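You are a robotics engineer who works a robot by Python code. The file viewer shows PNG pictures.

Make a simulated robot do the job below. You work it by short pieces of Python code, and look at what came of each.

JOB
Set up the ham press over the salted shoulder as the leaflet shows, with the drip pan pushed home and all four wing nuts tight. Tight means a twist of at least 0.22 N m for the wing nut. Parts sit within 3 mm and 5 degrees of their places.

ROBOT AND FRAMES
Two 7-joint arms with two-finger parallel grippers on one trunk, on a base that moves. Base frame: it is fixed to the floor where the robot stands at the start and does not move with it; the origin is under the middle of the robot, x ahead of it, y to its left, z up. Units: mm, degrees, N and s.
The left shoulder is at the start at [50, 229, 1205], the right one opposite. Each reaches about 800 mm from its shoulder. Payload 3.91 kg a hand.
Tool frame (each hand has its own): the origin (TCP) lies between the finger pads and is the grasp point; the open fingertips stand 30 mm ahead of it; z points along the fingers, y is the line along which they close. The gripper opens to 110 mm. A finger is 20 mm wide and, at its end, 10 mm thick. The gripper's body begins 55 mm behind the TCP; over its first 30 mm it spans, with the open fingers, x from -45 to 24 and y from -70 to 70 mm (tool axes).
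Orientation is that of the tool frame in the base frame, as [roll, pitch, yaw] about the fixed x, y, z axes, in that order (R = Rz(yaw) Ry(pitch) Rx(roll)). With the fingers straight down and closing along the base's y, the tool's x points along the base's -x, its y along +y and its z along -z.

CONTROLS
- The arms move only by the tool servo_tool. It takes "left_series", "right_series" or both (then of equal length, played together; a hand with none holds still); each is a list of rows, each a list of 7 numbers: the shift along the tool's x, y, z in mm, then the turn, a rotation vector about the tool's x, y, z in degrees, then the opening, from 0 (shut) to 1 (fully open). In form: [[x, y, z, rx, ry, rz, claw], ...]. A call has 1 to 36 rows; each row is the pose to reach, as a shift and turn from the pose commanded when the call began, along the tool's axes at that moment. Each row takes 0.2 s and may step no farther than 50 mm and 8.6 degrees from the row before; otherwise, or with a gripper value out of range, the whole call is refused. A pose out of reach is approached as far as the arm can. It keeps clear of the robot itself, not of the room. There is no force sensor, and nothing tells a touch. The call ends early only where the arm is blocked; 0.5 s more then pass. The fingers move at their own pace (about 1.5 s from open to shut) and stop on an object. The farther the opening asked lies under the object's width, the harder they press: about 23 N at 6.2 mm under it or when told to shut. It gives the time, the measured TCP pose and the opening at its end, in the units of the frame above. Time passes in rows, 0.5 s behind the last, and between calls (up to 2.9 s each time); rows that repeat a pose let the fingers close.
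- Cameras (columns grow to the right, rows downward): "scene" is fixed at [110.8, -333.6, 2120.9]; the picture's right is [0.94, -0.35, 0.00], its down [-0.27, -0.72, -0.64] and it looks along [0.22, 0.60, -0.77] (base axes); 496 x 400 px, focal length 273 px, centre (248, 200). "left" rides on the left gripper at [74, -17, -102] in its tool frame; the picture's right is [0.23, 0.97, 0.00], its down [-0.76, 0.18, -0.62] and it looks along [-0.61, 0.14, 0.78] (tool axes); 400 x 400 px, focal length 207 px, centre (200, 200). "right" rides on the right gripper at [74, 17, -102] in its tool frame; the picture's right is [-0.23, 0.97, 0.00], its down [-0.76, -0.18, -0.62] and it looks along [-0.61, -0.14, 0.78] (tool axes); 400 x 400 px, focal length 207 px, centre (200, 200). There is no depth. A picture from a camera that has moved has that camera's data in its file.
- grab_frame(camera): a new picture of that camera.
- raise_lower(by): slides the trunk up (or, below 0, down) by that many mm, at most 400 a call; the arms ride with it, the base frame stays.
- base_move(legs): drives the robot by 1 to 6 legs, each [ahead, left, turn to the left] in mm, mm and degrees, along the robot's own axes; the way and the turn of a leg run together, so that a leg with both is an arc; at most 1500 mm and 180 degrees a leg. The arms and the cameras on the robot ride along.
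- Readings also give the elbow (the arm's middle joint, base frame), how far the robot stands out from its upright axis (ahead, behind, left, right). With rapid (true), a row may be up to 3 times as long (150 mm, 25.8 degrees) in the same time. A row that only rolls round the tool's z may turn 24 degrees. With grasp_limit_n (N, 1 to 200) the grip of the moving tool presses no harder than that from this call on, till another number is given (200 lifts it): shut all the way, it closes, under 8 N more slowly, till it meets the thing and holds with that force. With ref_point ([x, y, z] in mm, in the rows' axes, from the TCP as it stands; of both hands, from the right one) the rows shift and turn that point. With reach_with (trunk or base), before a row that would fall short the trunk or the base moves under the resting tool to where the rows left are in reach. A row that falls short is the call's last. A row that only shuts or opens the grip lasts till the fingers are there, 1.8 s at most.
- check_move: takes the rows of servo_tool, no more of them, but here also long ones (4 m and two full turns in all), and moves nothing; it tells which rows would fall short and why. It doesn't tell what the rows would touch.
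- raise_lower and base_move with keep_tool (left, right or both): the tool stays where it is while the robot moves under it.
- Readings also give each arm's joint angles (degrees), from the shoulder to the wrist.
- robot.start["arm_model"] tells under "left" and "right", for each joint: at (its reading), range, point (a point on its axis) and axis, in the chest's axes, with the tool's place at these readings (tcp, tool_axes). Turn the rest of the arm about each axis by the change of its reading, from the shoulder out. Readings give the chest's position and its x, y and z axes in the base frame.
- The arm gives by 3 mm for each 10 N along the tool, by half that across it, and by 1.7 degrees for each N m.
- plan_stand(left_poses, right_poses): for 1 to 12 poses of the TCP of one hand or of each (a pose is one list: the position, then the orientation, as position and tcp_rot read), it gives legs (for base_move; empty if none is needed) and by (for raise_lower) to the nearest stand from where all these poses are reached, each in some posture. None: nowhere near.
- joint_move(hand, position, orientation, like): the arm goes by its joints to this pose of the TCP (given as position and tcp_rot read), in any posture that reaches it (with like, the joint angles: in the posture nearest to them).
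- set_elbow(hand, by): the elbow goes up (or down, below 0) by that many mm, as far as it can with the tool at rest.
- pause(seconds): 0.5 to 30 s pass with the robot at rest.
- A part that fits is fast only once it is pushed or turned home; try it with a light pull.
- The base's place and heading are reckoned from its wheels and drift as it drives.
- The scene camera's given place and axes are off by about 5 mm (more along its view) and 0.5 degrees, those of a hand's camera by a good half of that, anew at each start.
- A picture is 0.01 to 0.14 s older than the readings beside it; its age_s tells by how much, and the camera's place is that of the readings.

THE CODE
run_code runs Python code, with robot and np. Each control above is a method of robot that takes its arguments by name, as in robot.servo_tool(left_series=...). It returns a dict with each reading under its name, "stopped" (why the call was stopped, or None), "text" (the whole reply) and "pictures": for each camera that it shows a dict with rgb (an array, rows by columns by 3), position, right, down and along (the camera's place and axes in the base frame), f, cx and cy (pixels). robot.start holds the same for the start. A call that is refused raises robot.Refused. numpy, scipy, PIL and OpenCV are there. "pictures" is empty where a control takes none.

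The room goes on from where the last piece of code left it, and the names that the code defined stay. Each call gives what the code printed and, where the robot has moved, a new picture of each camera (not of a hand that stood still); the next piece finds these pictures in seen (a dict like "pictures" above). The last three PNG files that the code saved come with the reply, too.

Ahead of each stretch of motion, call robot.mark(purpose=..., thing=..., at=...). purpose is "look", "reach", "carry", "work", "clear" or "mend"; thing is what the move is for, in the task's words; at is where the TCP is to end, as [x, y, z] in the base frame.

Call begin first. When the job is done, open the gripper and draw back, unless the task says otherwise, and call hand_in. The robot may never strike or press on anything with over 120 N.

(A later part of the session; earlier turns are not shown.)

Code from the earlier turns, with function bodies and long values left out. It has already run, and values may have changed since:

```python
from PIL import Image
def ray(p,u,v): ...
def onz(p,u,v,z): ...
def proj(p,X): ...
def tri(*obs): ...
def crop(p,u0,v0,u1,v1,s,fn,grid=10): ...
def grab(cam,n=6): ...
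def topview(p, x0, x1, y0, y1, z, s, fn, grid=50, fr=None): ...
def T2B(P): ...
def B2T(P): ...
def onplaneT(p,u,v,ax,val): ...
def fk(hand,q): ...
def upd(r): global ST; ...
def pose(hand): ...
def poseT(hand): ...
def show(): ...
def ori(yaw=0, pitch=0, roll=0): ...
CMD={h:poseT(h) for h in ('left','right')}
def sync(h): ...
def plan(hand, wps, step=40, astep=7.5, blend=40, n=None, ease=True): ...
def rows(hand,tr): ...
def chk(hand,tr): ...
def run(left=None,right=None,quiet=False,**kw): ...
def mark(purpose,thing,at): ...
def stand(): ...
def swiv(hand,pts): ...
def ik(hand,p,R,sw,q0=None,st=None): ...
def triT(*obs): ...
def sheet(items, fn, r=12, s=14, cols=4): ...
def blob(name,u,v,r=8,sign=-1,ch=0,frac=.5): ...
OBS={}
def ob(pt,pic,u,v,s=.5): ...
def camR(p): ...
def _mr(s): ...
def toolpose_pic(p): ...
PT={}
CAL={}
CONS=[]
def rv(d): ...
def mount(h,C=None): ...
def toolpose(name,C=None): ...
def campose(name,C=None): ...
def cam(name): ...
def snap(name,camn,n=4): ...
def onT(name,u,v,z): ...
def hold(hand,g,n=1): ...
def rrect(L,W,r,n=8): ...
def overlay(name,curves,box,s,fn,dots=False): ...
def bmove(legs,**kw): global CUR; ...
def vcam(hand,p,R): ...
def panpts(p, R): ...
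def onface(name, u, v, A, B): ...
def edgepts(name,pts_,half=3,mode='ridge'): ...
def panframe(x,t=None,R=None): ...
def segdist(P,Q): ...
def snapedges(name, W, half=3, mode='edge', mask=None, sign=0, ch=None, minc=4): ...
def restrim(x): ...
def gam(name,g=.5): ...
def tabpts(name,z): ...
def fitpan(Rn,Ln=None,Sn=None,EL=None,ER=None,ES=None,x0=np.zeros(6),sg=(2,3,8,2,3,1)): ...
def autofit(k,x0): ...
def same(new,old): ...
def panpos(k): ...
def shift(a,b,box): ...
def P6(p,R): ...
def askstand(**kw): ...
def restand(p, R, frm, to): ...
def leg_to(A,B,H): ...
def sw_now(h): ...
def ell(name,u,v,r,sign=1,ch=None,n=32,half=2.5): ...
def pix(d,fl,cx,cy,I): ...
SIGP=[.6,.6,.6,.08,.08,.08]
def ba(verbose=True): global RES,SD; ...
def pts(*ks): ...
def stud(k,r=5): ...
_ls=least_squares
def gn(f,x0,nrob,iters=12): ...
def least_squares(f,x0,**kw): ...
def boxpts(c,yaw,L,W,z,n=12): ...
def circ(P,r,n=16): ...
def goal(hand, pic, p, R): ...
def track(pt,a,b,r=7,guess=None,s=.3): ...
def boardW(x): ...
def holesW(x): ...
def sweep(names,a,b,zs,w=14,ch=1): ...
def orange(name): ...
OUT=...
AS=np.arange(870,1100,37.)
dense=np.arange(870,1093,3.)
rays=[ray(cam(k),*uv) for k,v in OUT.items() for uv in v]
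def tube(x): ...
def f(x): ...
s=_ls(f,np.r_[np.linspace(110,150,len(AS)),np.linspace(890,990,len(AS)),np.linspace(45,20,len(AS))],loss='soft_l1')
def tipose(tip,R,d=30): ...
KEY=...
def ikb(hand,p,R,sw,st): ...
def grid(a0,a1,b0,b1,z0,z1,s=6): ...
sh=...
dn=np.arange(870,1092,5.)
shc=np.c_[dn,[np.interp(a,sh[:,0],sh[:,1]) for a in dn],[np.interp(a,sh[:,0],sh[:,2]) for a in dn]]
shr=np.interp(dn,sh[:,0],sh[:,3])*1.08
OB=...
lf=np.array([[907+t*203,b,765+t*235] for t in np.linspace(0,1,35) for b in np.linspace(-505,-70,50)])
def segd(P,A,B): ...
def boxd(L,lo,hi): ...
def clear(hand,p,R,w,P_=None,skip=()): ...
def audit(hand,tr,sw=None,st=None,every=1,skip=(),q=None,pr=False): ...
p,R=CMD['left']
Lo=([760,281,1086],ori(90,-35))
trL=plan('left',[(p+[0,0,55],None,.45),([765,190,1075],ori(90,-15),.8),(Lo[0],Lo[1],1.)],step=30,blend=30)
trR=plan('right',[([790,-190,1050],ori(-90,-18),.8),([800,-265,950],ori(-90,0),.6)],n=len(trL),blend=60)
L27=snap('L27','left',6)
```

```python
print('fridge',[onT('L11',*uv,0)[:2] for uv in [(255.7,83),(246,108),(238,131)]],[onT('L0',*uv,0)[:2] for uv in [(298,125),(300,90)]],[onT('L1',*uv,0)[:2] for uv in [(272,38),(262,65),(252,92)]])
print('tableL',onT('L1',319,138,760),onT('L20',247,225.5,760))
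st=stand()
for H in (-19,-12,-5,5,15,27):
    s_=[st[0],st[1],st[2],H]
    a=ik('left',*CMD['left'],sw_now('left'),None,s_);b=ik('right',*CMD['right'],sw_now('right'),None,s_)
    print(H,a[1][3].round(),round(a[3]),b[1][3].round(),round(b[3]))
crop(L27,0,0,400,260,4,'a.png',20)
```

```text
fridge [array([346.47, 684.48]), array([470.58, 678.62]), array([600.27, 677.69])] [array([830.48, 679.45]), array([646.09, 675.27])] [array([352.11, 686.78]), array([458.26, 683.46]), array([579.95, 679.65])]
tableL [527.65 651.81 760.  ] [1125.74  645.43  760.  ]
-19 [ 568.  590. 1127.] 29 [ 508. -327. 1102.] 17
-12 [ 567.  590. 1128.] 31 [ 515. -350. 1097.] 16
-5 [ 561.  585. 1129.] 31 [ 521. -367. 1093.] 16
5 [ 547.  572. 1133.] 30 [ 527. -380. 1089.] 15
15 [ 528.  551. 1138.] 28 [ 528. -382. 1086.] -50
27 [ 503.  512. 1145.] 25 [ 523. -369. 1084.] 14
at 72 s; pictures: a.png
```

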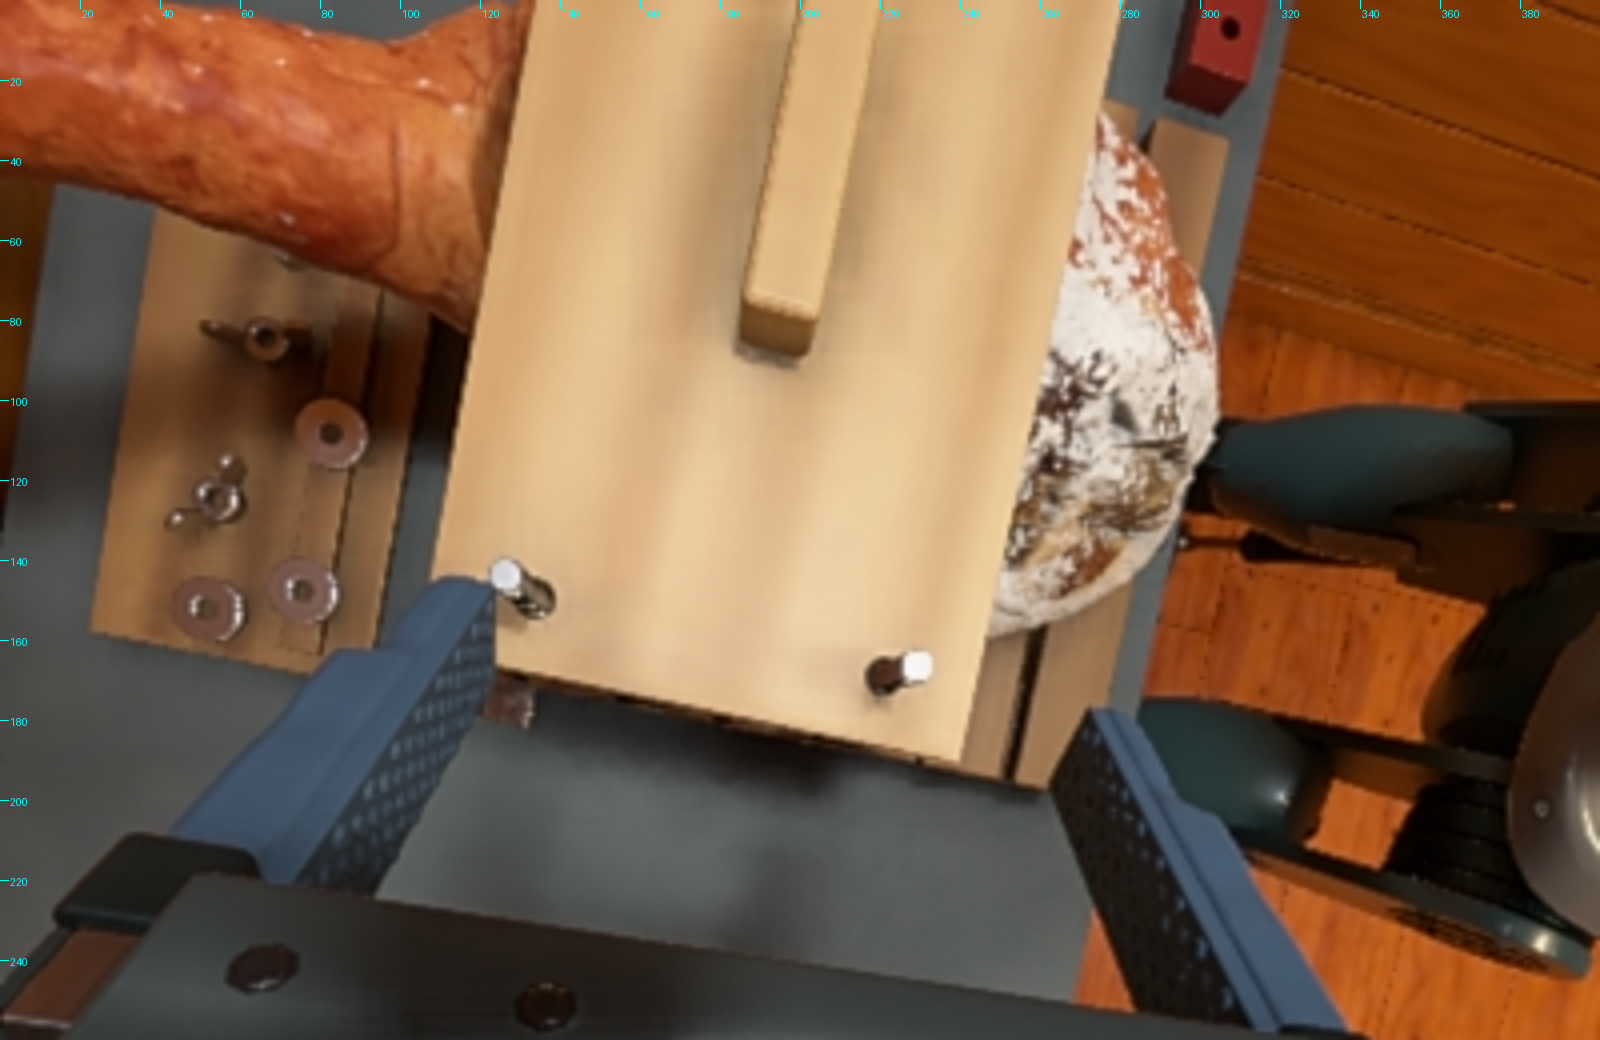

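```python
OB['wall']=np.vstack([grid(1122,1123,-520,680,700,1500,20),grid(0,1123,-521,-520,700,1500,20),grid(265,1123,676,677,700,1500,20),grid(264,265,676,1000,700,1500,20)])
mark('reach','red bar',[868,-277,795])
lg=leg_to(316,108,27);print(lg)
cm=dict(CMD)
r=bmove([lg],keep_tool='both');print(r['text'][:200])
S28=snap('S28','scene');L28=snap('L28','left',6);R28=snap('R28','right',6)
crop(L28,0,0,400,260,4,'a.png',20)
```

```text
[10.868689552907256, -6.180360036493233, 46.4]
t 78.8 stopped None base [313.85 103.91] 27.7 chest z 1113.7 out [577.0, 295.0, 351.0, 599.0]
left [ 757.77  286.34 1086.1 ] [-179.7  -35.   -89.2] w 108.3 elb [ 496.55  516.38 1150.6 ] q [96.1, 13.4, -74.9, 70.4, -60.5, 87.8, -55.0]
right [ 804.3 -258.3  949.1] [179.9  -0.1  91.1] w 66.0 elb [ 528.1  -374.85 1146.  ] q [73.1, 111.0, -74.0, 109.2, -84.3, 88.3, -64.3]
clock: 78.8
left_position: [570.8, 574.8, 1086.1]
left_tcp_rot: [-179.7, -35.0, -64.7]
left_grip_width: 108.3
left_joint angles: [96.1, 13.4, -74.9, 70.4, -60.5, 87.8, -55.0]
left_elbow: [237.7, 675.8
at 79 s; pictures: scene, right, left, a.png
```

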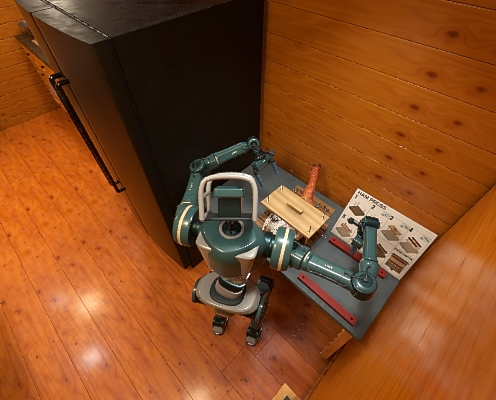

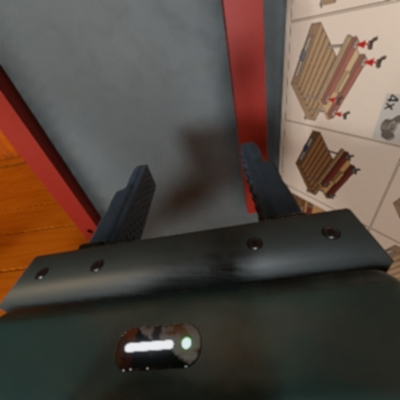

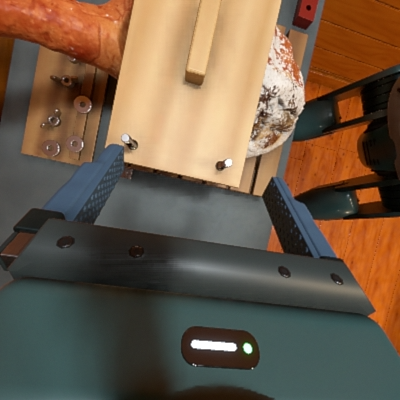

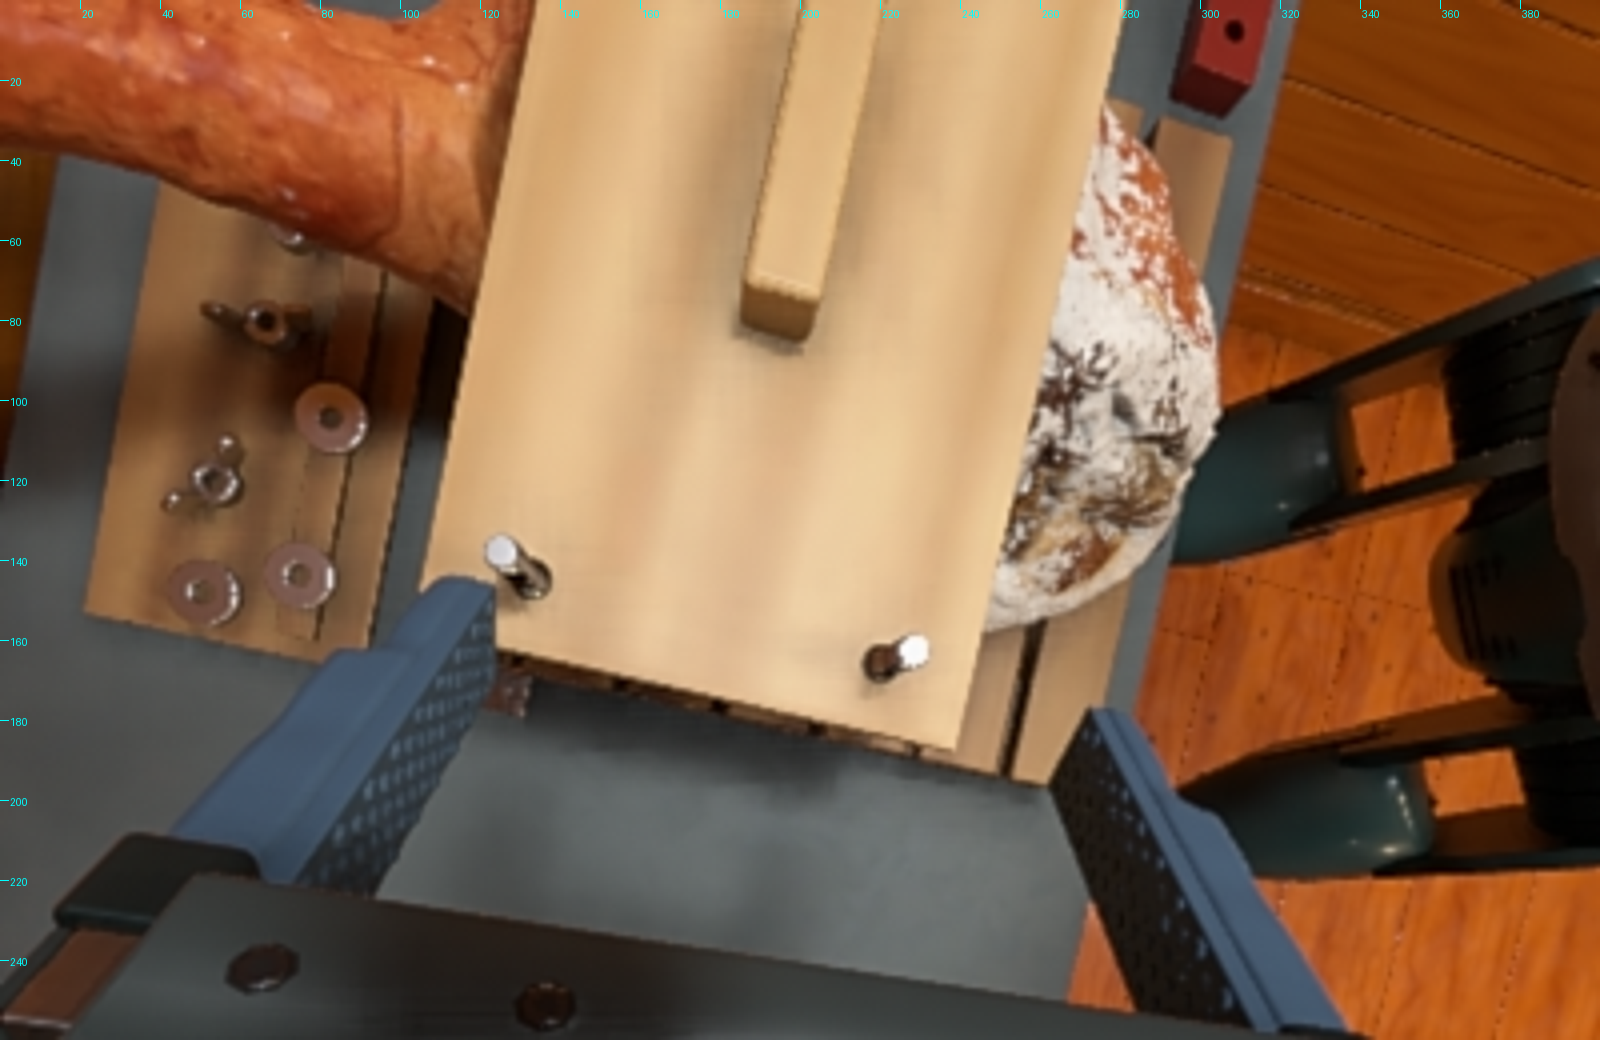

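```python
items=[]
def obe(pt,pic,u,v,r_,sg=1,ch=(0,0,1),half=1.7,s=.25):
    for i in range(2):
        x,_=ell(pic,u,v,r_,sg,ch,half=half);u,v=x[:2]
    ob(pt,pic,x[0],x[1],s);items.append((pic,x[0],x[1],pt));return x
obe('sBL','L27',126.3,143.7,4);obe('sFL','L27',229,166.5,3.8);obe('sBL','L28',125,137.7,4);obe('sFL','L28',228.3,162.8,3.8)
obe('bNL','L27',307.5,7,2.6,-1,(1,0,0));obe('bNL','L28',308.5,7.7,2.6,-1,(1,0,0))
for pt,pic,u,v,r_ in [('W2','L27',82.7,108.2,8.7),('W3','L27',75.7,147.7,8.5),('W4','L27',52,152,8.5),('W2','L28',82.7,104.2,8.7),('W3','L28',75,143.7,8.5),('W4','L28',50.8,148,8.5),('W2','L20',79,95.5,9.7),('W3','L20',122.7,118,8.5),('W4','L20',126.7,139.7,7.6)]:
    obe(pt,pic,u,v,r_,0,(-1,0,1.5),s=.5)
sheet(items,'a.png',r=12,s=11,cols=6)
man=[('mBL','L27',22.3,157.8),('mBL','L28',20.7,152.8),('dFRt','L27',307.3,34.7),('dFRt','L28',308,34.5),('pFL','L27',239.5,190.3),('pFL','L28',238.5,187.3)]
sheet([(p,u,v,n) for n,p,u,v in man],'b.png',r=8,s=16,cols=6)
```

```text
at 79 s; pictures: a.png, b.png
```

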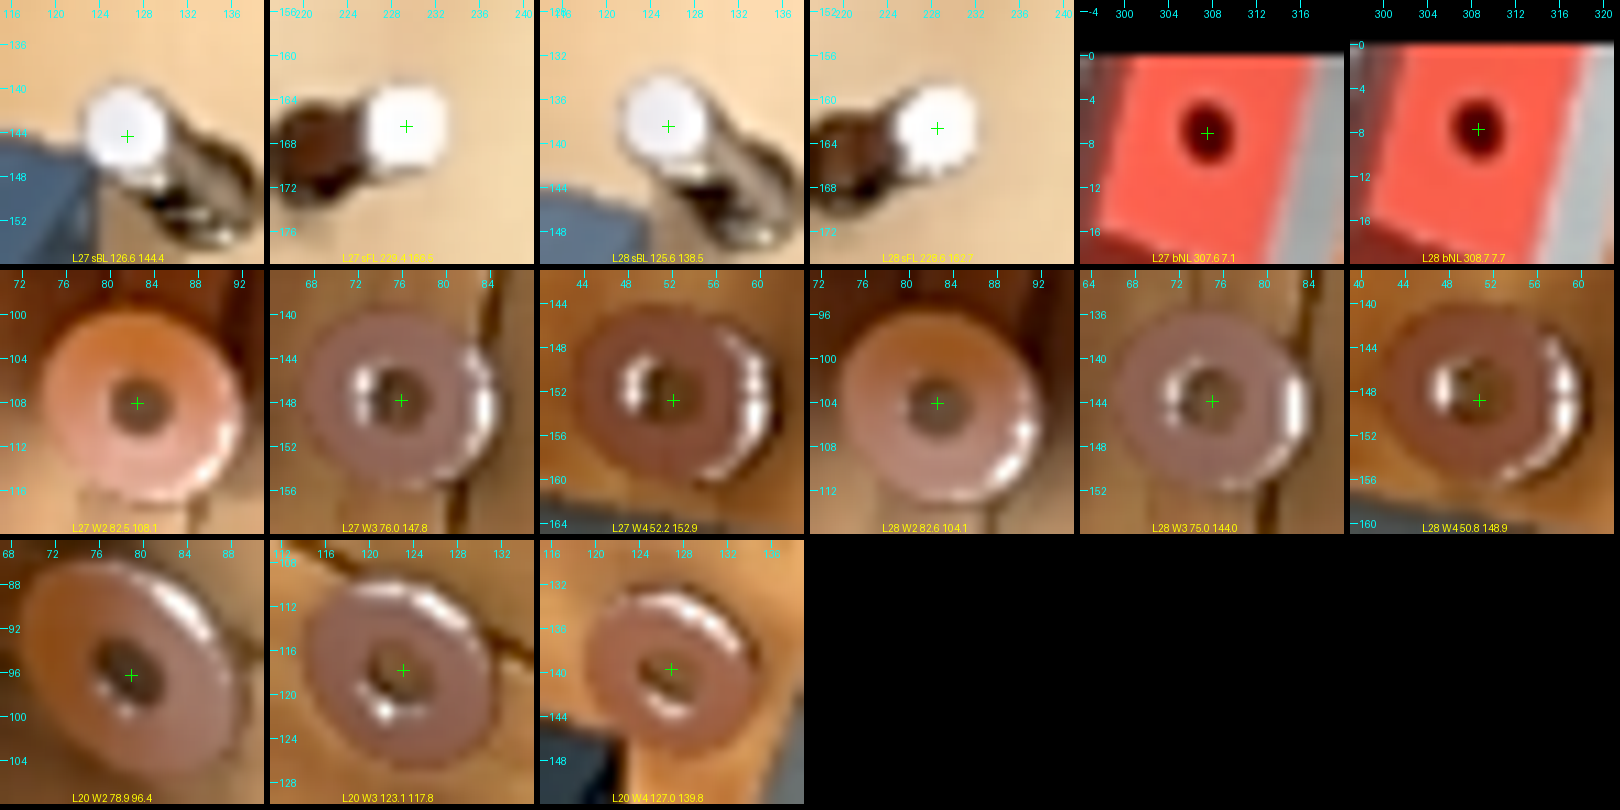

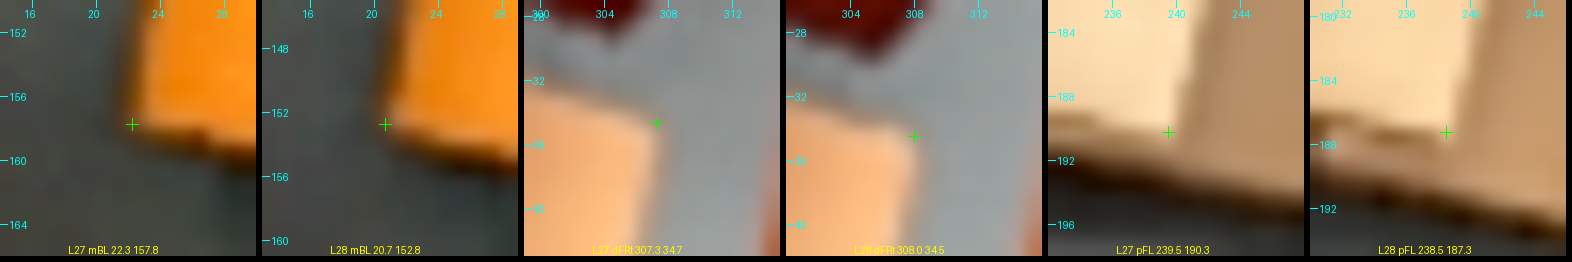

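```python
for a in [('sBL','L27',126.3,143.7,.25),('sBL','L28',125.0,137.7,.25),('mBL','L27',22.3,158.2),('mBL','L28',20.6,153.2),('dFRt','L27',307.5,34.5),('dFRt','L28',308.5,34.3)]: ob(*a)
CONS.append(lambda P:list((P('sFL')-P('sFR')-P('sBL')+P('sBR'))/.15))
ba();pts('sFR','sBR','sBL','sFL','bFL','bFR','bNL','bNR','W1','W2','W3','W4','mBL')
BF=(PT['bFL']+PT['bFR'])/2;d=PT['bFL']-PT['bFR'];BFY=np.degrees(np.arctan2(-d[0],d[1]));print(BF,BFY)
def go(left=None,right=None,minclear=8,skip=(),every=2,**kw):
    ok=True
    for h,t in (('left',left),('right',right)):
        if t:
            w=audit(h,t,every=every,skip=skip);c=chk(h,t[:36])
            if c!='every row is in reach': print(h,c);ok=False
            if w<minclear: ok=False
    if not ok: print('NOT RUN');return None
    return run(left=left,right=right,**kw)
def audit(hand,tr,sw=None,st=None,every=1,skip=(),q=None):
    sw=sw_now(hand) if sw is None else sw;worst={};mm=99
    for p,R,g in tr[::-1][::every][::-1]:
        q,P_,e,m=ik(hand,p,R,sw,q,st);mm=min(mm,m)
        if e>1: print('unreach',p,e)
        for d,n,k in clear(hand,p,R,g*110,P_,skip):
            if (n,k) in skip: continue
            if d<worst.get((n,k),(999,))[0]: worst[(n,k)]=(d,p.round().tolist())
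    l=sorted([(v[0],k,v[1]) for k,v in worst.items()])[:4]
    print(hand,'joint margin',round(mm),'end q',q.round(),'elbow',P_[3].round(),l)
    return l[0][0] if l else 99
mark('reach','red bar',[BF[0],BF[1],796])
tr=plan('right',[([BF[0]-8,BF[1]+2,880],ori(-90+BFY),.53),([BF[0],BF[1],832],ori(-90+BFY),.5)],step=30,blend=30)
r=go(right=tr)
R29=snap('R29','right',6)
overlay('R29',[boxpts(BF,BFY,36,330,785.4,40)],(0,0,400,260),4,'a.png');
```

```text
left [ 5.66 -0.6  -2.91 -0.14  0.18  0.17] +- [0.43 0.32 0.64 0.07 0.07 0.09]
right [-1.29  3.37 -0.24  0.23 -0.08 -0.13] +- [0.45 0.28 0.6  0.07 0.09 0.07]
scene [ 1.55  4.1  -0.21 -0.13  0.23  0.97] +- [5.02 5.07 3.16 0.17 0.17 0.17]
fing [ 0.29  0.81 -0.7 ] +- [0.13 0.23 0.55]
('I', 'left') [ 0. -0. -0. -0.] +- [0. 0. 0. 0.]
('I', 'right') [-0. -0. -0. -0.] +- [0. 0. 0. 0.]
('I', 'scene') [-0.  0. -0. -0.] +- [0. 0. 0. 0.]
('st', 0) [ 0.76 -2.44 -0.43] +- [1.44 1.22 0.15]
('st', 1) [ 0.39  0.32 -0.08] +- [1.14 0.99 0.14]
('st', 2) [ 0.92  2.5  -0.03] +- [1.55 1.22 0.2 ]
('st', 3) [0.96 0.02 0.01] +- [0.83 0.8  0.12]
('st', 4) [0. 0. 0.] +- [0. 0. 0.]
cost 35.6 rms 0.44412230835933714 bad []
sFR [715.04 -39.93 983.56] +- [0.98 0.81 0.89]
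sBR [831.28 -41.29 983.54] +- [0.98 0.81 0.92]
sBL [834.72 242.34 983.56] +- [0.71 0.73 0.89]
sFL [718.47 243.72 983.58] +- [0.71 0.73 0.91]
bFL [ 867.11 -135.53  785.07] +- [1.15 0.92 0.89]
bFR [ 872.34 -419.18  785.11] +- [1.84 1.12 0.89]
bNL [ 568.56 -142.9   784.97] +- [1.19 0.99 0.83]
bNR [ 560.05 -426.47  785.07] +- [1.98 1.18 0.84]
W1 [970.47  12.24 782.46] +- [1.64 1.31 3.31]
W2 [978.08 162.05 774.16] +- [ 5.39  3.52 11.23]
W3 [978.61 240.41 774.06] +- [ 6.48  1.82 13.44]
W4 [1021.01  258.97  772.07] +- [ 8.    1.41 13.91]
mBL [1076.19  280.04  766.16] +- [2.38 1.13 3.11]
[ 869.73 -277.36  785.09] 1.0561093348650499
right joint margin 16 end q [ 120.  100. -131.   90.  -95.   79.  -71.] elbow [ 586. -357. 1083.] [(18, ('fing', 'leaflet'), [870.0, -277.0, 832.0]), (53, ('body', 'leaflet'), [870.0, -277.0, 832.0]), (74, ('elbow', 'wall'), [810.0, -260.0, 942.0]), (88, ('upper', 'wall'), [810.0, -260.0, 942.0])]
t 80.6 stopped None base [313.89 104.  ] 27.7 chest z 1113.7 out [577.0, 295.0, 352.0, 645.0]
left [ 757.49  286.69 1086.2 ] [-179.8  -35.1  -89.3] w 108.3 elb [ 496.55  516.38 1150.6 ] q [96.1, 13.4, -74.9, 70.4, -60.5, 87.8, -55.0]
right [ 870.49 -277.03  832.3 ] [180.    0.2  91.2] w 55.6 elb [ 599.77 -355.75 1126.1 ] q [64.5, 96.9, -84.6, 89.4, -86.9, 70.2, -71.1]
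right err [0.77 0.32 0.3 ] [-0.2, -0.0, 0.14]
at 81 s; pictures: scene, right, a.png
```

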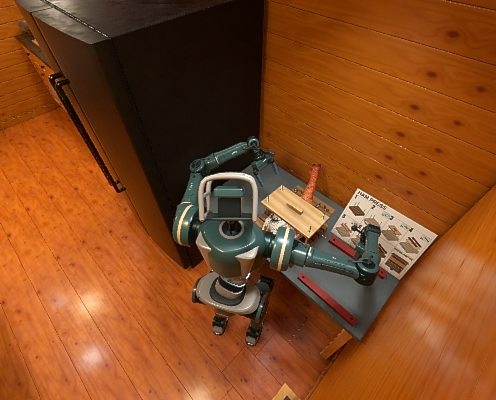

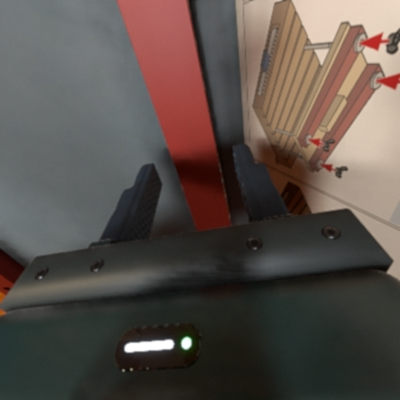

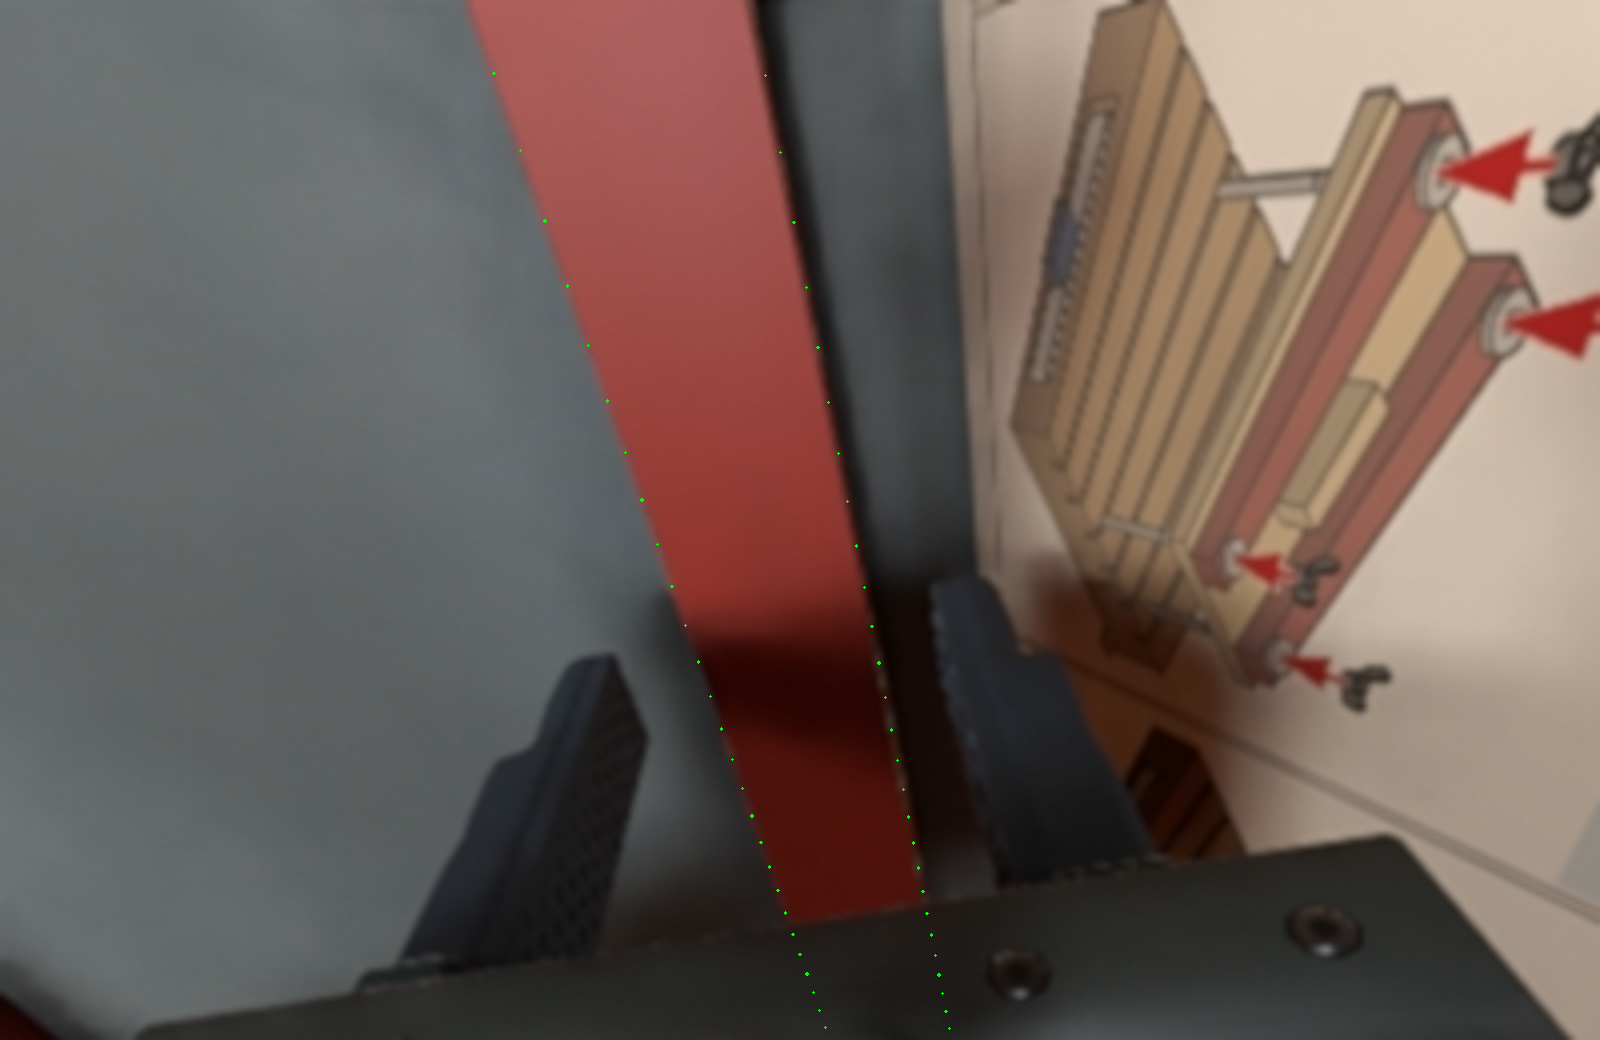

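```python
g=goal('right','R29',[BF[0],BF[1],796],ori(-90+BFY))
tr=plan('right',[(g[0]+[0,0,24],g[1],.40),(g[0],g[1],.40)],step=9,blend=2)
r=run(right=tr+[(g[0],g[1],0.)]*2)
R30=snap('R30','right',6)
t30,Rr30=toolpose('R30')
BHb=np.array([Rr30.T@(PT[k]-t30) for k in ('bFR','bFL')]);print(BHb)
d=PT['sBL']-PT['sBR'];SY=np.degrees(np.arctan2(-d[0],d[1]))
Rb=rv([0,0,SY-BFY])@Rr30
pb=(PT['sBL']+PT['sBR'])/2+[0,0,25+5]-Rb@BHb.mean(0)
g=goal('right','R30',pb,Rb);print(pb,g[0],SY)
p,R=CMD['right']
mark('carry','red bar',pb)
tr=plan('right',[(p+[-6,0,60],None),([835,-262,1045],None),([832,-60,1048],g[1]),(g[0]+[0,0,14],g[1]),(g[0],g[1])],step=30,blend=60)
for p_,R_,_ in tr: 
    if p_[1]>-240: print(p_.round(),end=' ')
audit('right',tr,every=2);print(chk('right',tr))
```

```text
t 83.0 stopped None base [313.85 103.91] 27.7 chest z 1113.7 out [577.0, 295.0, 352.0, 646.0]
left [ 757.54  286.55 1086.1 ] [-179.8  -35.1  -89.3] w 108.3 elb [ 496.55  516.38 1150.6 ] q [96.0, 13.4, -74.9, 70.4, -60.5, 87.8, -55.0]
right [ 866.15 -280.55  794.9 ] [180.    0.2  91.2] w 35.7 elb [ 610.33 -350.67 1117.1 ] q [61.1, 94.9, -87.9, 87.5, -86.3, 63.5, -71.4]
right err [-2.31 -2.34 -0.48] [-0.4, 0.06, 0.23]
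[[-139.37    2.09   10.21]
 [ 144.34    2.79    9.54]]
[ 830.54   98.09 1023.43] [ 831.66   99.75 1023.85] -0.6943213728486441
[ 836. -238. 1038.] [ 834. -214. 1045.] [ 834. -185. 1046.] [ 833. -156. 1047.] [ 833. -126. 1047.] [ 833.  -96. 1047.] [ 832.  -67. 1047.] [ 832.  -37. 1046.] [ 832.   -8. 1045.] [ 832.   22. 1043.] [ 832.   59. 1040.] [ 832.   91. 1036.] [ 832.  100. 1032.] [ 832.  100. 1024.] right joint margin 14 end q [-51. 133.  56. 102. -65.  82. -16.] elbow [ 726. -180. 1246.] [(24, ('fing', 'leaflet'), [867.0, -278.0, 806.0]), (33, ('fing', 'studs'), [832.0, -37.0, 1046.0]), (38, ('body', 'leaflet'), [867.0, -278.0, 806.0]), (38, ('fing', 'board'), [832.0, 100.0, 1024.0])]
every row is in reach
at 83 s; pictures: scene, right
```

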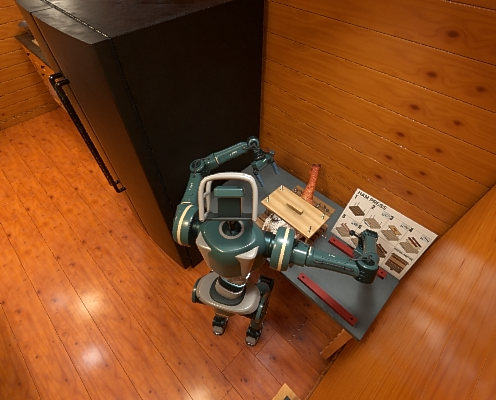

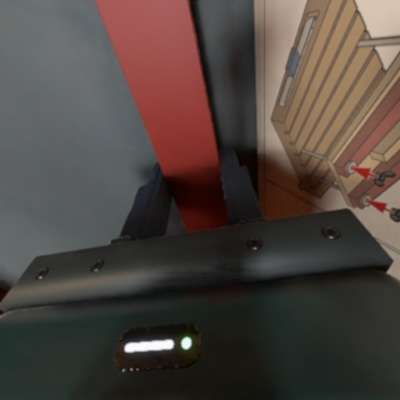

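```python
BHb[:,1]-=BHb[:,1].mean();BHb[:,0]-=BHb[:,0].mean()*.5
pb=(PT['sBL']+PT['sBR'])/2+[0,0,25+5]-Rb@BHb.mean(0)
g=(pb+[0,.3,.3],goal('right','R30',pb,Rb)[1]);print(g[0])
tr=plan('right',[(p+[-4,0,60],None),([835,-264,1045],None),([832,-60,1048],g[1]),(g[0]+[0,0,14],g[1]),(g[0],g[1])],step=30,blend=60)
r=run(right=tr)
R31=snap('R31','right',6);L31=snap('L31','left',6);S31=snap('S31','scene')
t,R=toolpose('R31');HW=BHb@R.T+t;print(HW)
overlay('L31',[np.vstack([circ(P,6) for P in HW]),np.vstack([circ(PT[k]+[0,0,HW[1,2]-983.5],4.7) for k in ('sBL',)])],(40,0,280,200),6,'a.png')
Image.fromarray(np.hstack([R30['rgb'],R31['rgb']])[:260]).resize((1600,520),Image.BICUBIC).save('b.png')
print('leaflet',shift('S0','S31',(380,225,425,270)))
```

```text
[ 832.99   99.61 1023.73]
t 88.3 stopped None base [313.85 103.91] 27.7 chest z 1118.8 out [578.0, 295.0, 352.0, 527.0]
left [ 758.12  286.62 1086.5 ] [-179.8  -35.1  -89.1] w 108.3 elb [ 496.21  522.14 1153.5 ] q [95.6, 13.5, -75.1, 70.9, -60.8, 87.4, -55.1]
right [ 835.75  100.8  1024.5 ] [179.9   0.1  89.2] w 35.7 elb [ 758.81 -176.79 1134.4 ] q [92.7, 51.3, -76.4, 101.3, -85.2, 105.1, -10.7]
right err [2.76 1.19 0.77] [-0.3, -0.03, -0.02]
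[[ 833.41  -39.31 1013.38]
 [ 837.63  244.36 1013.93]]
leaflet [-0.  0.]
at 88 s; pictures: scene, right, a.png, b.png
```

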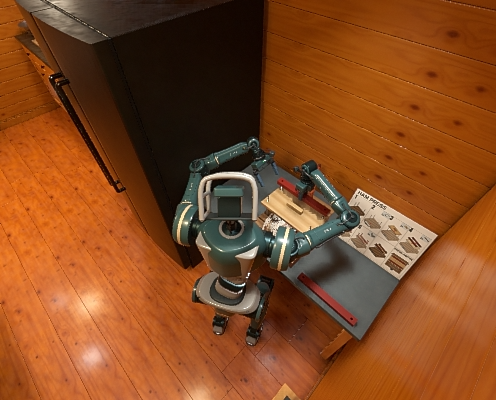

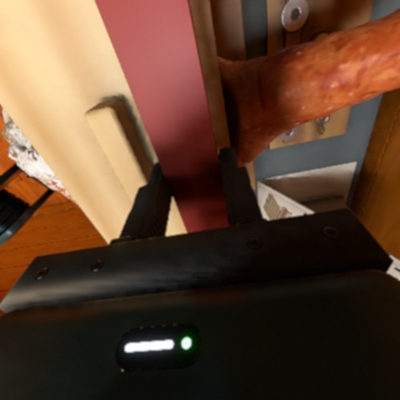

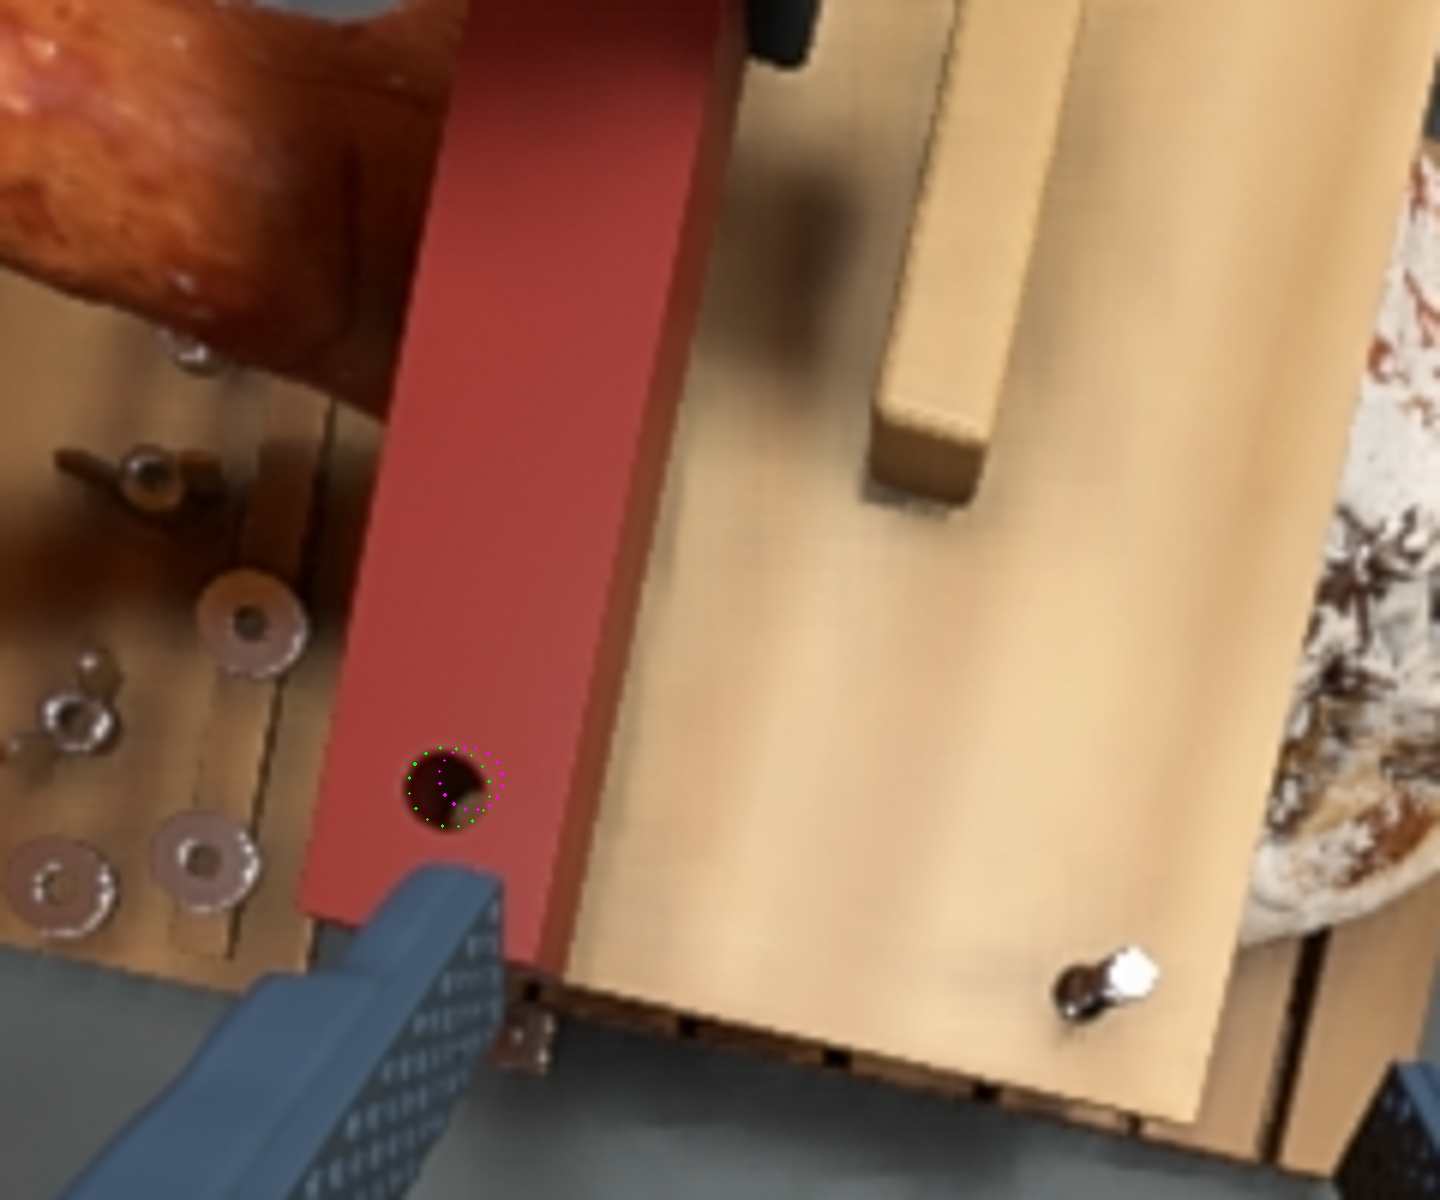

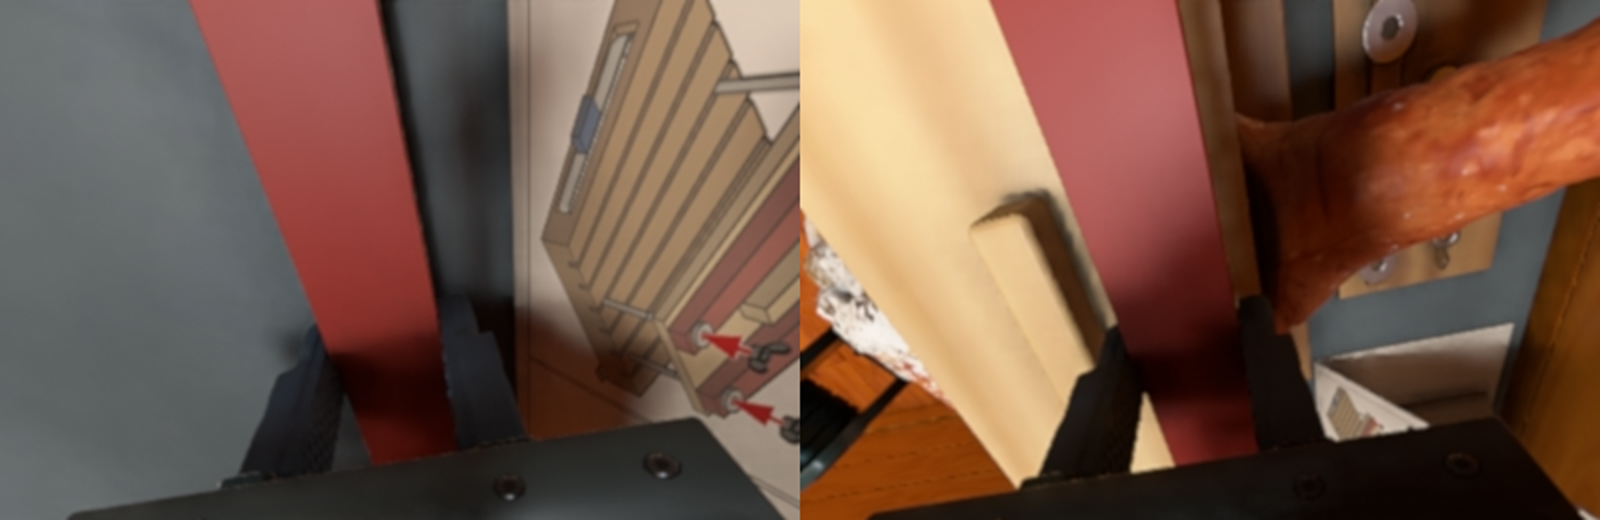

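```python
def resect(name,ref,ks,r=7):
    # pose correction of one picture from known landmarks tracked from a similar picture
    for k in ks: track(k,ref,name,r,s=.2)
    def f(e):
        CAL[('pic',name)]=e;c=cam(name)
        return np.r_[np.concatenate([((proj(c,PT[k])-OBS[(k,name)][:2])-(proj(cam(ref),PT[k])-OBS[(k,ref)][:2]))/.2 for k in ks]),e/SIGP]
    s=_ls(f,np.zeros(6),loss='soft_l1');CAL[('pic',name)]=s.x
    for k in ks: del OBS[(k,name)]
    return s.x
def fitbar(Ln,Rn,side,guess,mask):
    t,R=toolpose(Rn);HW=BHb@R.T+t;c=cam(Ln)
    d=HW[1]-HW[0];x0=np.r_[HW.mean(0),np.degrees(np.arctan2(d[2],d[1])),np.degrees(np.arctan2(-d[0],d[1]))]
    def fr(x): return rv([0,0,x[4]])@rv([x[3],0,0])
    def line(x,sx): return np.array([[sx*x[5]/2,y,0] for y in np.linspace(-20,165,45)])@fr(x).T+x[:3]
    def hole(x,s): return x[:3]+fr(x)@[0,s*141.8,0]
    x=np.r_[x0,35.5,6]
    for h in (4,2):
        u,v=proj(c,hole(x,1));xe,Pe=ell(Ln,u,v,6.7,-1,(1,-.5,-.5),half=h if h<3 else 3)
        E=[snapedges(Ln,line(x,sx),h,mask=mask,ch=(1,-.5,-.5) if sx==side else (1,0,0),minc=3) for sx in (-1,1)]
        def f(x): return np.concatenate([segdist(E[i],proj(c,line(x,sx)))/.5 for i,sx in enumerate((-1,1)) if len(E[i])]+[segdist(Pe,proj(c,circ(hole(x,1),x[6],48)))/.5,[(x[2]-x0[2])/.7,(x[3]-x0[3])/.25,(x[5]-35.7)/1,(x[4]-x0[4])/.2]])
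        s=_ls(f,x,loss='soft_l1');x=s.x
    print('bar',x,'from hand',x0,'sd',np.sqrt(np.diag(np.linalg.inv(s.jac.T@s.jac))),'rms',np.sqrt((s.fun**2).mean()),[len(e) for e in E])
    overlay(Ln,[line(x,-1),line(x,1),circ(hole(x,1),x[6])],(40,0,280,200),5,'a.png')
    return x,hole(x,-1),hole(x,1)
print(resect('L31','L28',['sFL','W3','W4','mBL','bNL','dFRt']))
x,hr,hl=fitbar('L31','R31',1,None,lambda u,v:v<140)
print(hr-PT['sBR'],hl-PT['sBL'])
```

```text
[-0.92 -0.8  -2.93  0.04  0.02  0.  ]
bar [ 834.99  103.11 1013.65   -0.06   -0.63   35.65    5.71] from hand [ 835.52  102.53 1013.65    0.11   -0.85] sd [0.26 0.22 0.69 0.31 0.12 0.19 0.09] rms 0.5491109603114005 [30, 28]
[ 2.14  2.61 30.24] [ 1.84  2.56 29.95]
at 88 s; pictures: a.png
```

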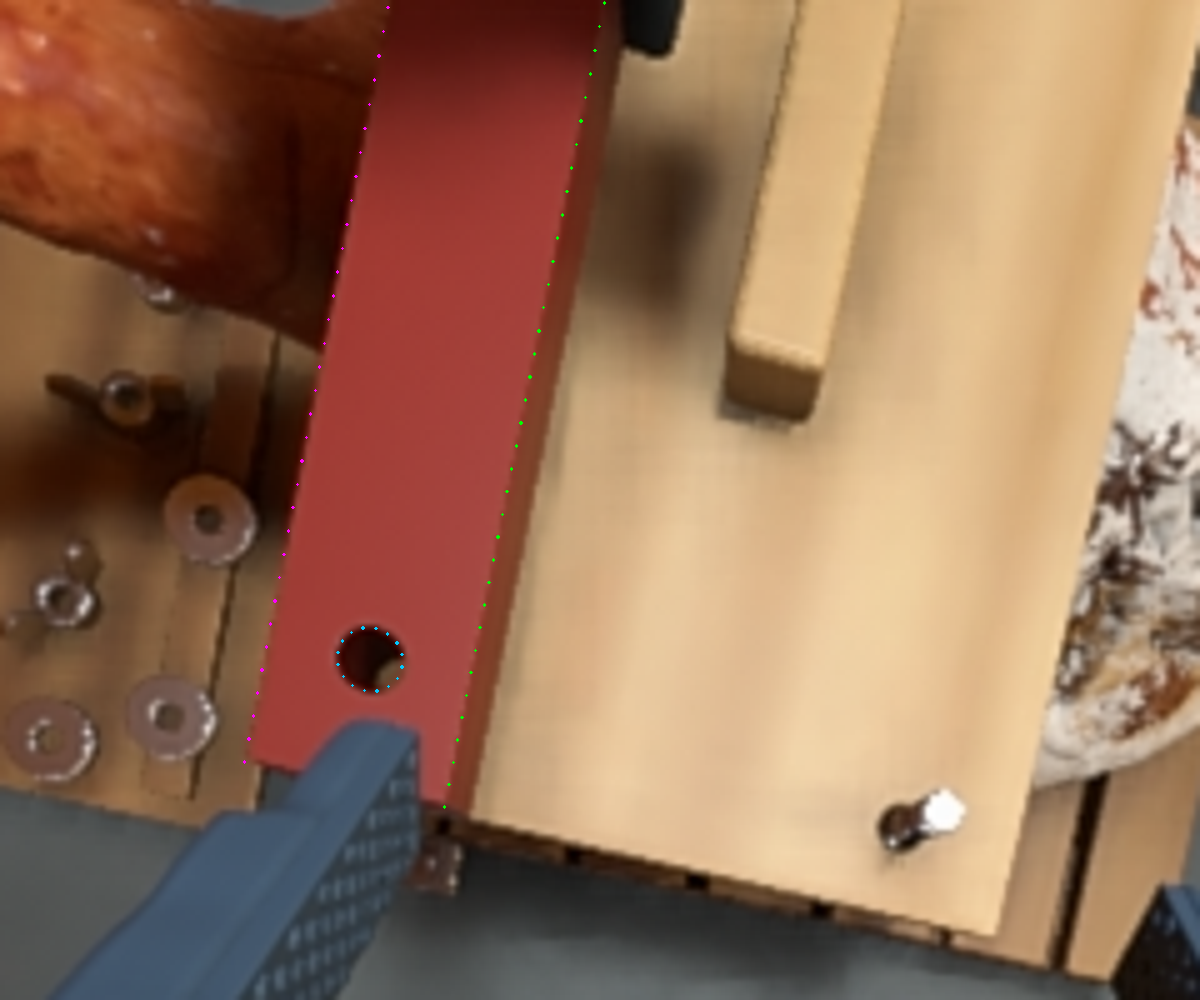

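```python
def resect(name,ref,ks,r=7,pr=True):
    CAL[('pic',name)]=np.zeros(6);T={};c0=cam(name)
    for k in ks:
        g_=np.array(OBS[(k,ref)][:2])+proj(c0,PT[k])-proj(cam(ref),PT[k])
        d,cost=track(k,ref,name,r,guess=g_);T[k]=(np.array(OBS.pop((k,name))[:2]),cost)
        if pr: print(k,d,round(float(cost),1),end='; ')
    ks=[k for k in ks if T[k][1]<12]
    def f(e):
        CAL[('pic',name)]=e;c=cam(name)
        return np.r_[np.concatenate([((proj(c,PT[k])-T[k][0])-(proj(cam(ref),PT[k])-OBS[(k,ref)][:2]))/.15 for k in ks]),e/SIGP]
    s=_ls(f,np.zeros(6),loss='soft_l1');CAL[('pic',name)]=s.x
    print('->',s.x,np.abs(s.fun).max());return s.x
resect('L31','L28',['sFL','W2','W3','W4','mBL','bNL','dFRt'])
print(toolpose('L28')[0],toolpose('L31')[0])
x,hr,hl=fitbar('L31','R31',1,None,lambda u,v:v<140)
print(hr-PT['sBR'],hl-PT['sBL'])
```

```text
sFL [-0.14 -0.18] 7.4; W2 [-0.77 -0.64] 11.9; W3 [-0.69 -0.63] 42.8; W4 [-0.94  0.  ] 48.0; mBL [-1.08 -0.29] 3.1; bNL [ 0.58 -1.24] 93.5; dFRt [ 0.43 -1.48] 48.5; -> [-0.13 -0.52 -1.05  0.03  0.25 -0.01] 3.139868576467017
[ 757.73  285.85 1084.91] [ 758.11  286.26 1085.25]
bar [ 835.88  103.07 1013.67   -0.03   -0.65   35.87    5.75] from hand [ 835.52  102.53 1013.65    0.11   -0.85] sd [0.26 0.22 0.7  0.29 0.12 0.19 0.09] rms 0.5613185425020576 [30, 28]
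[ 2.97  2.57 30.2 ] [ 2.77  2.52 30.03]
at 88 s; pictures: a.png
```

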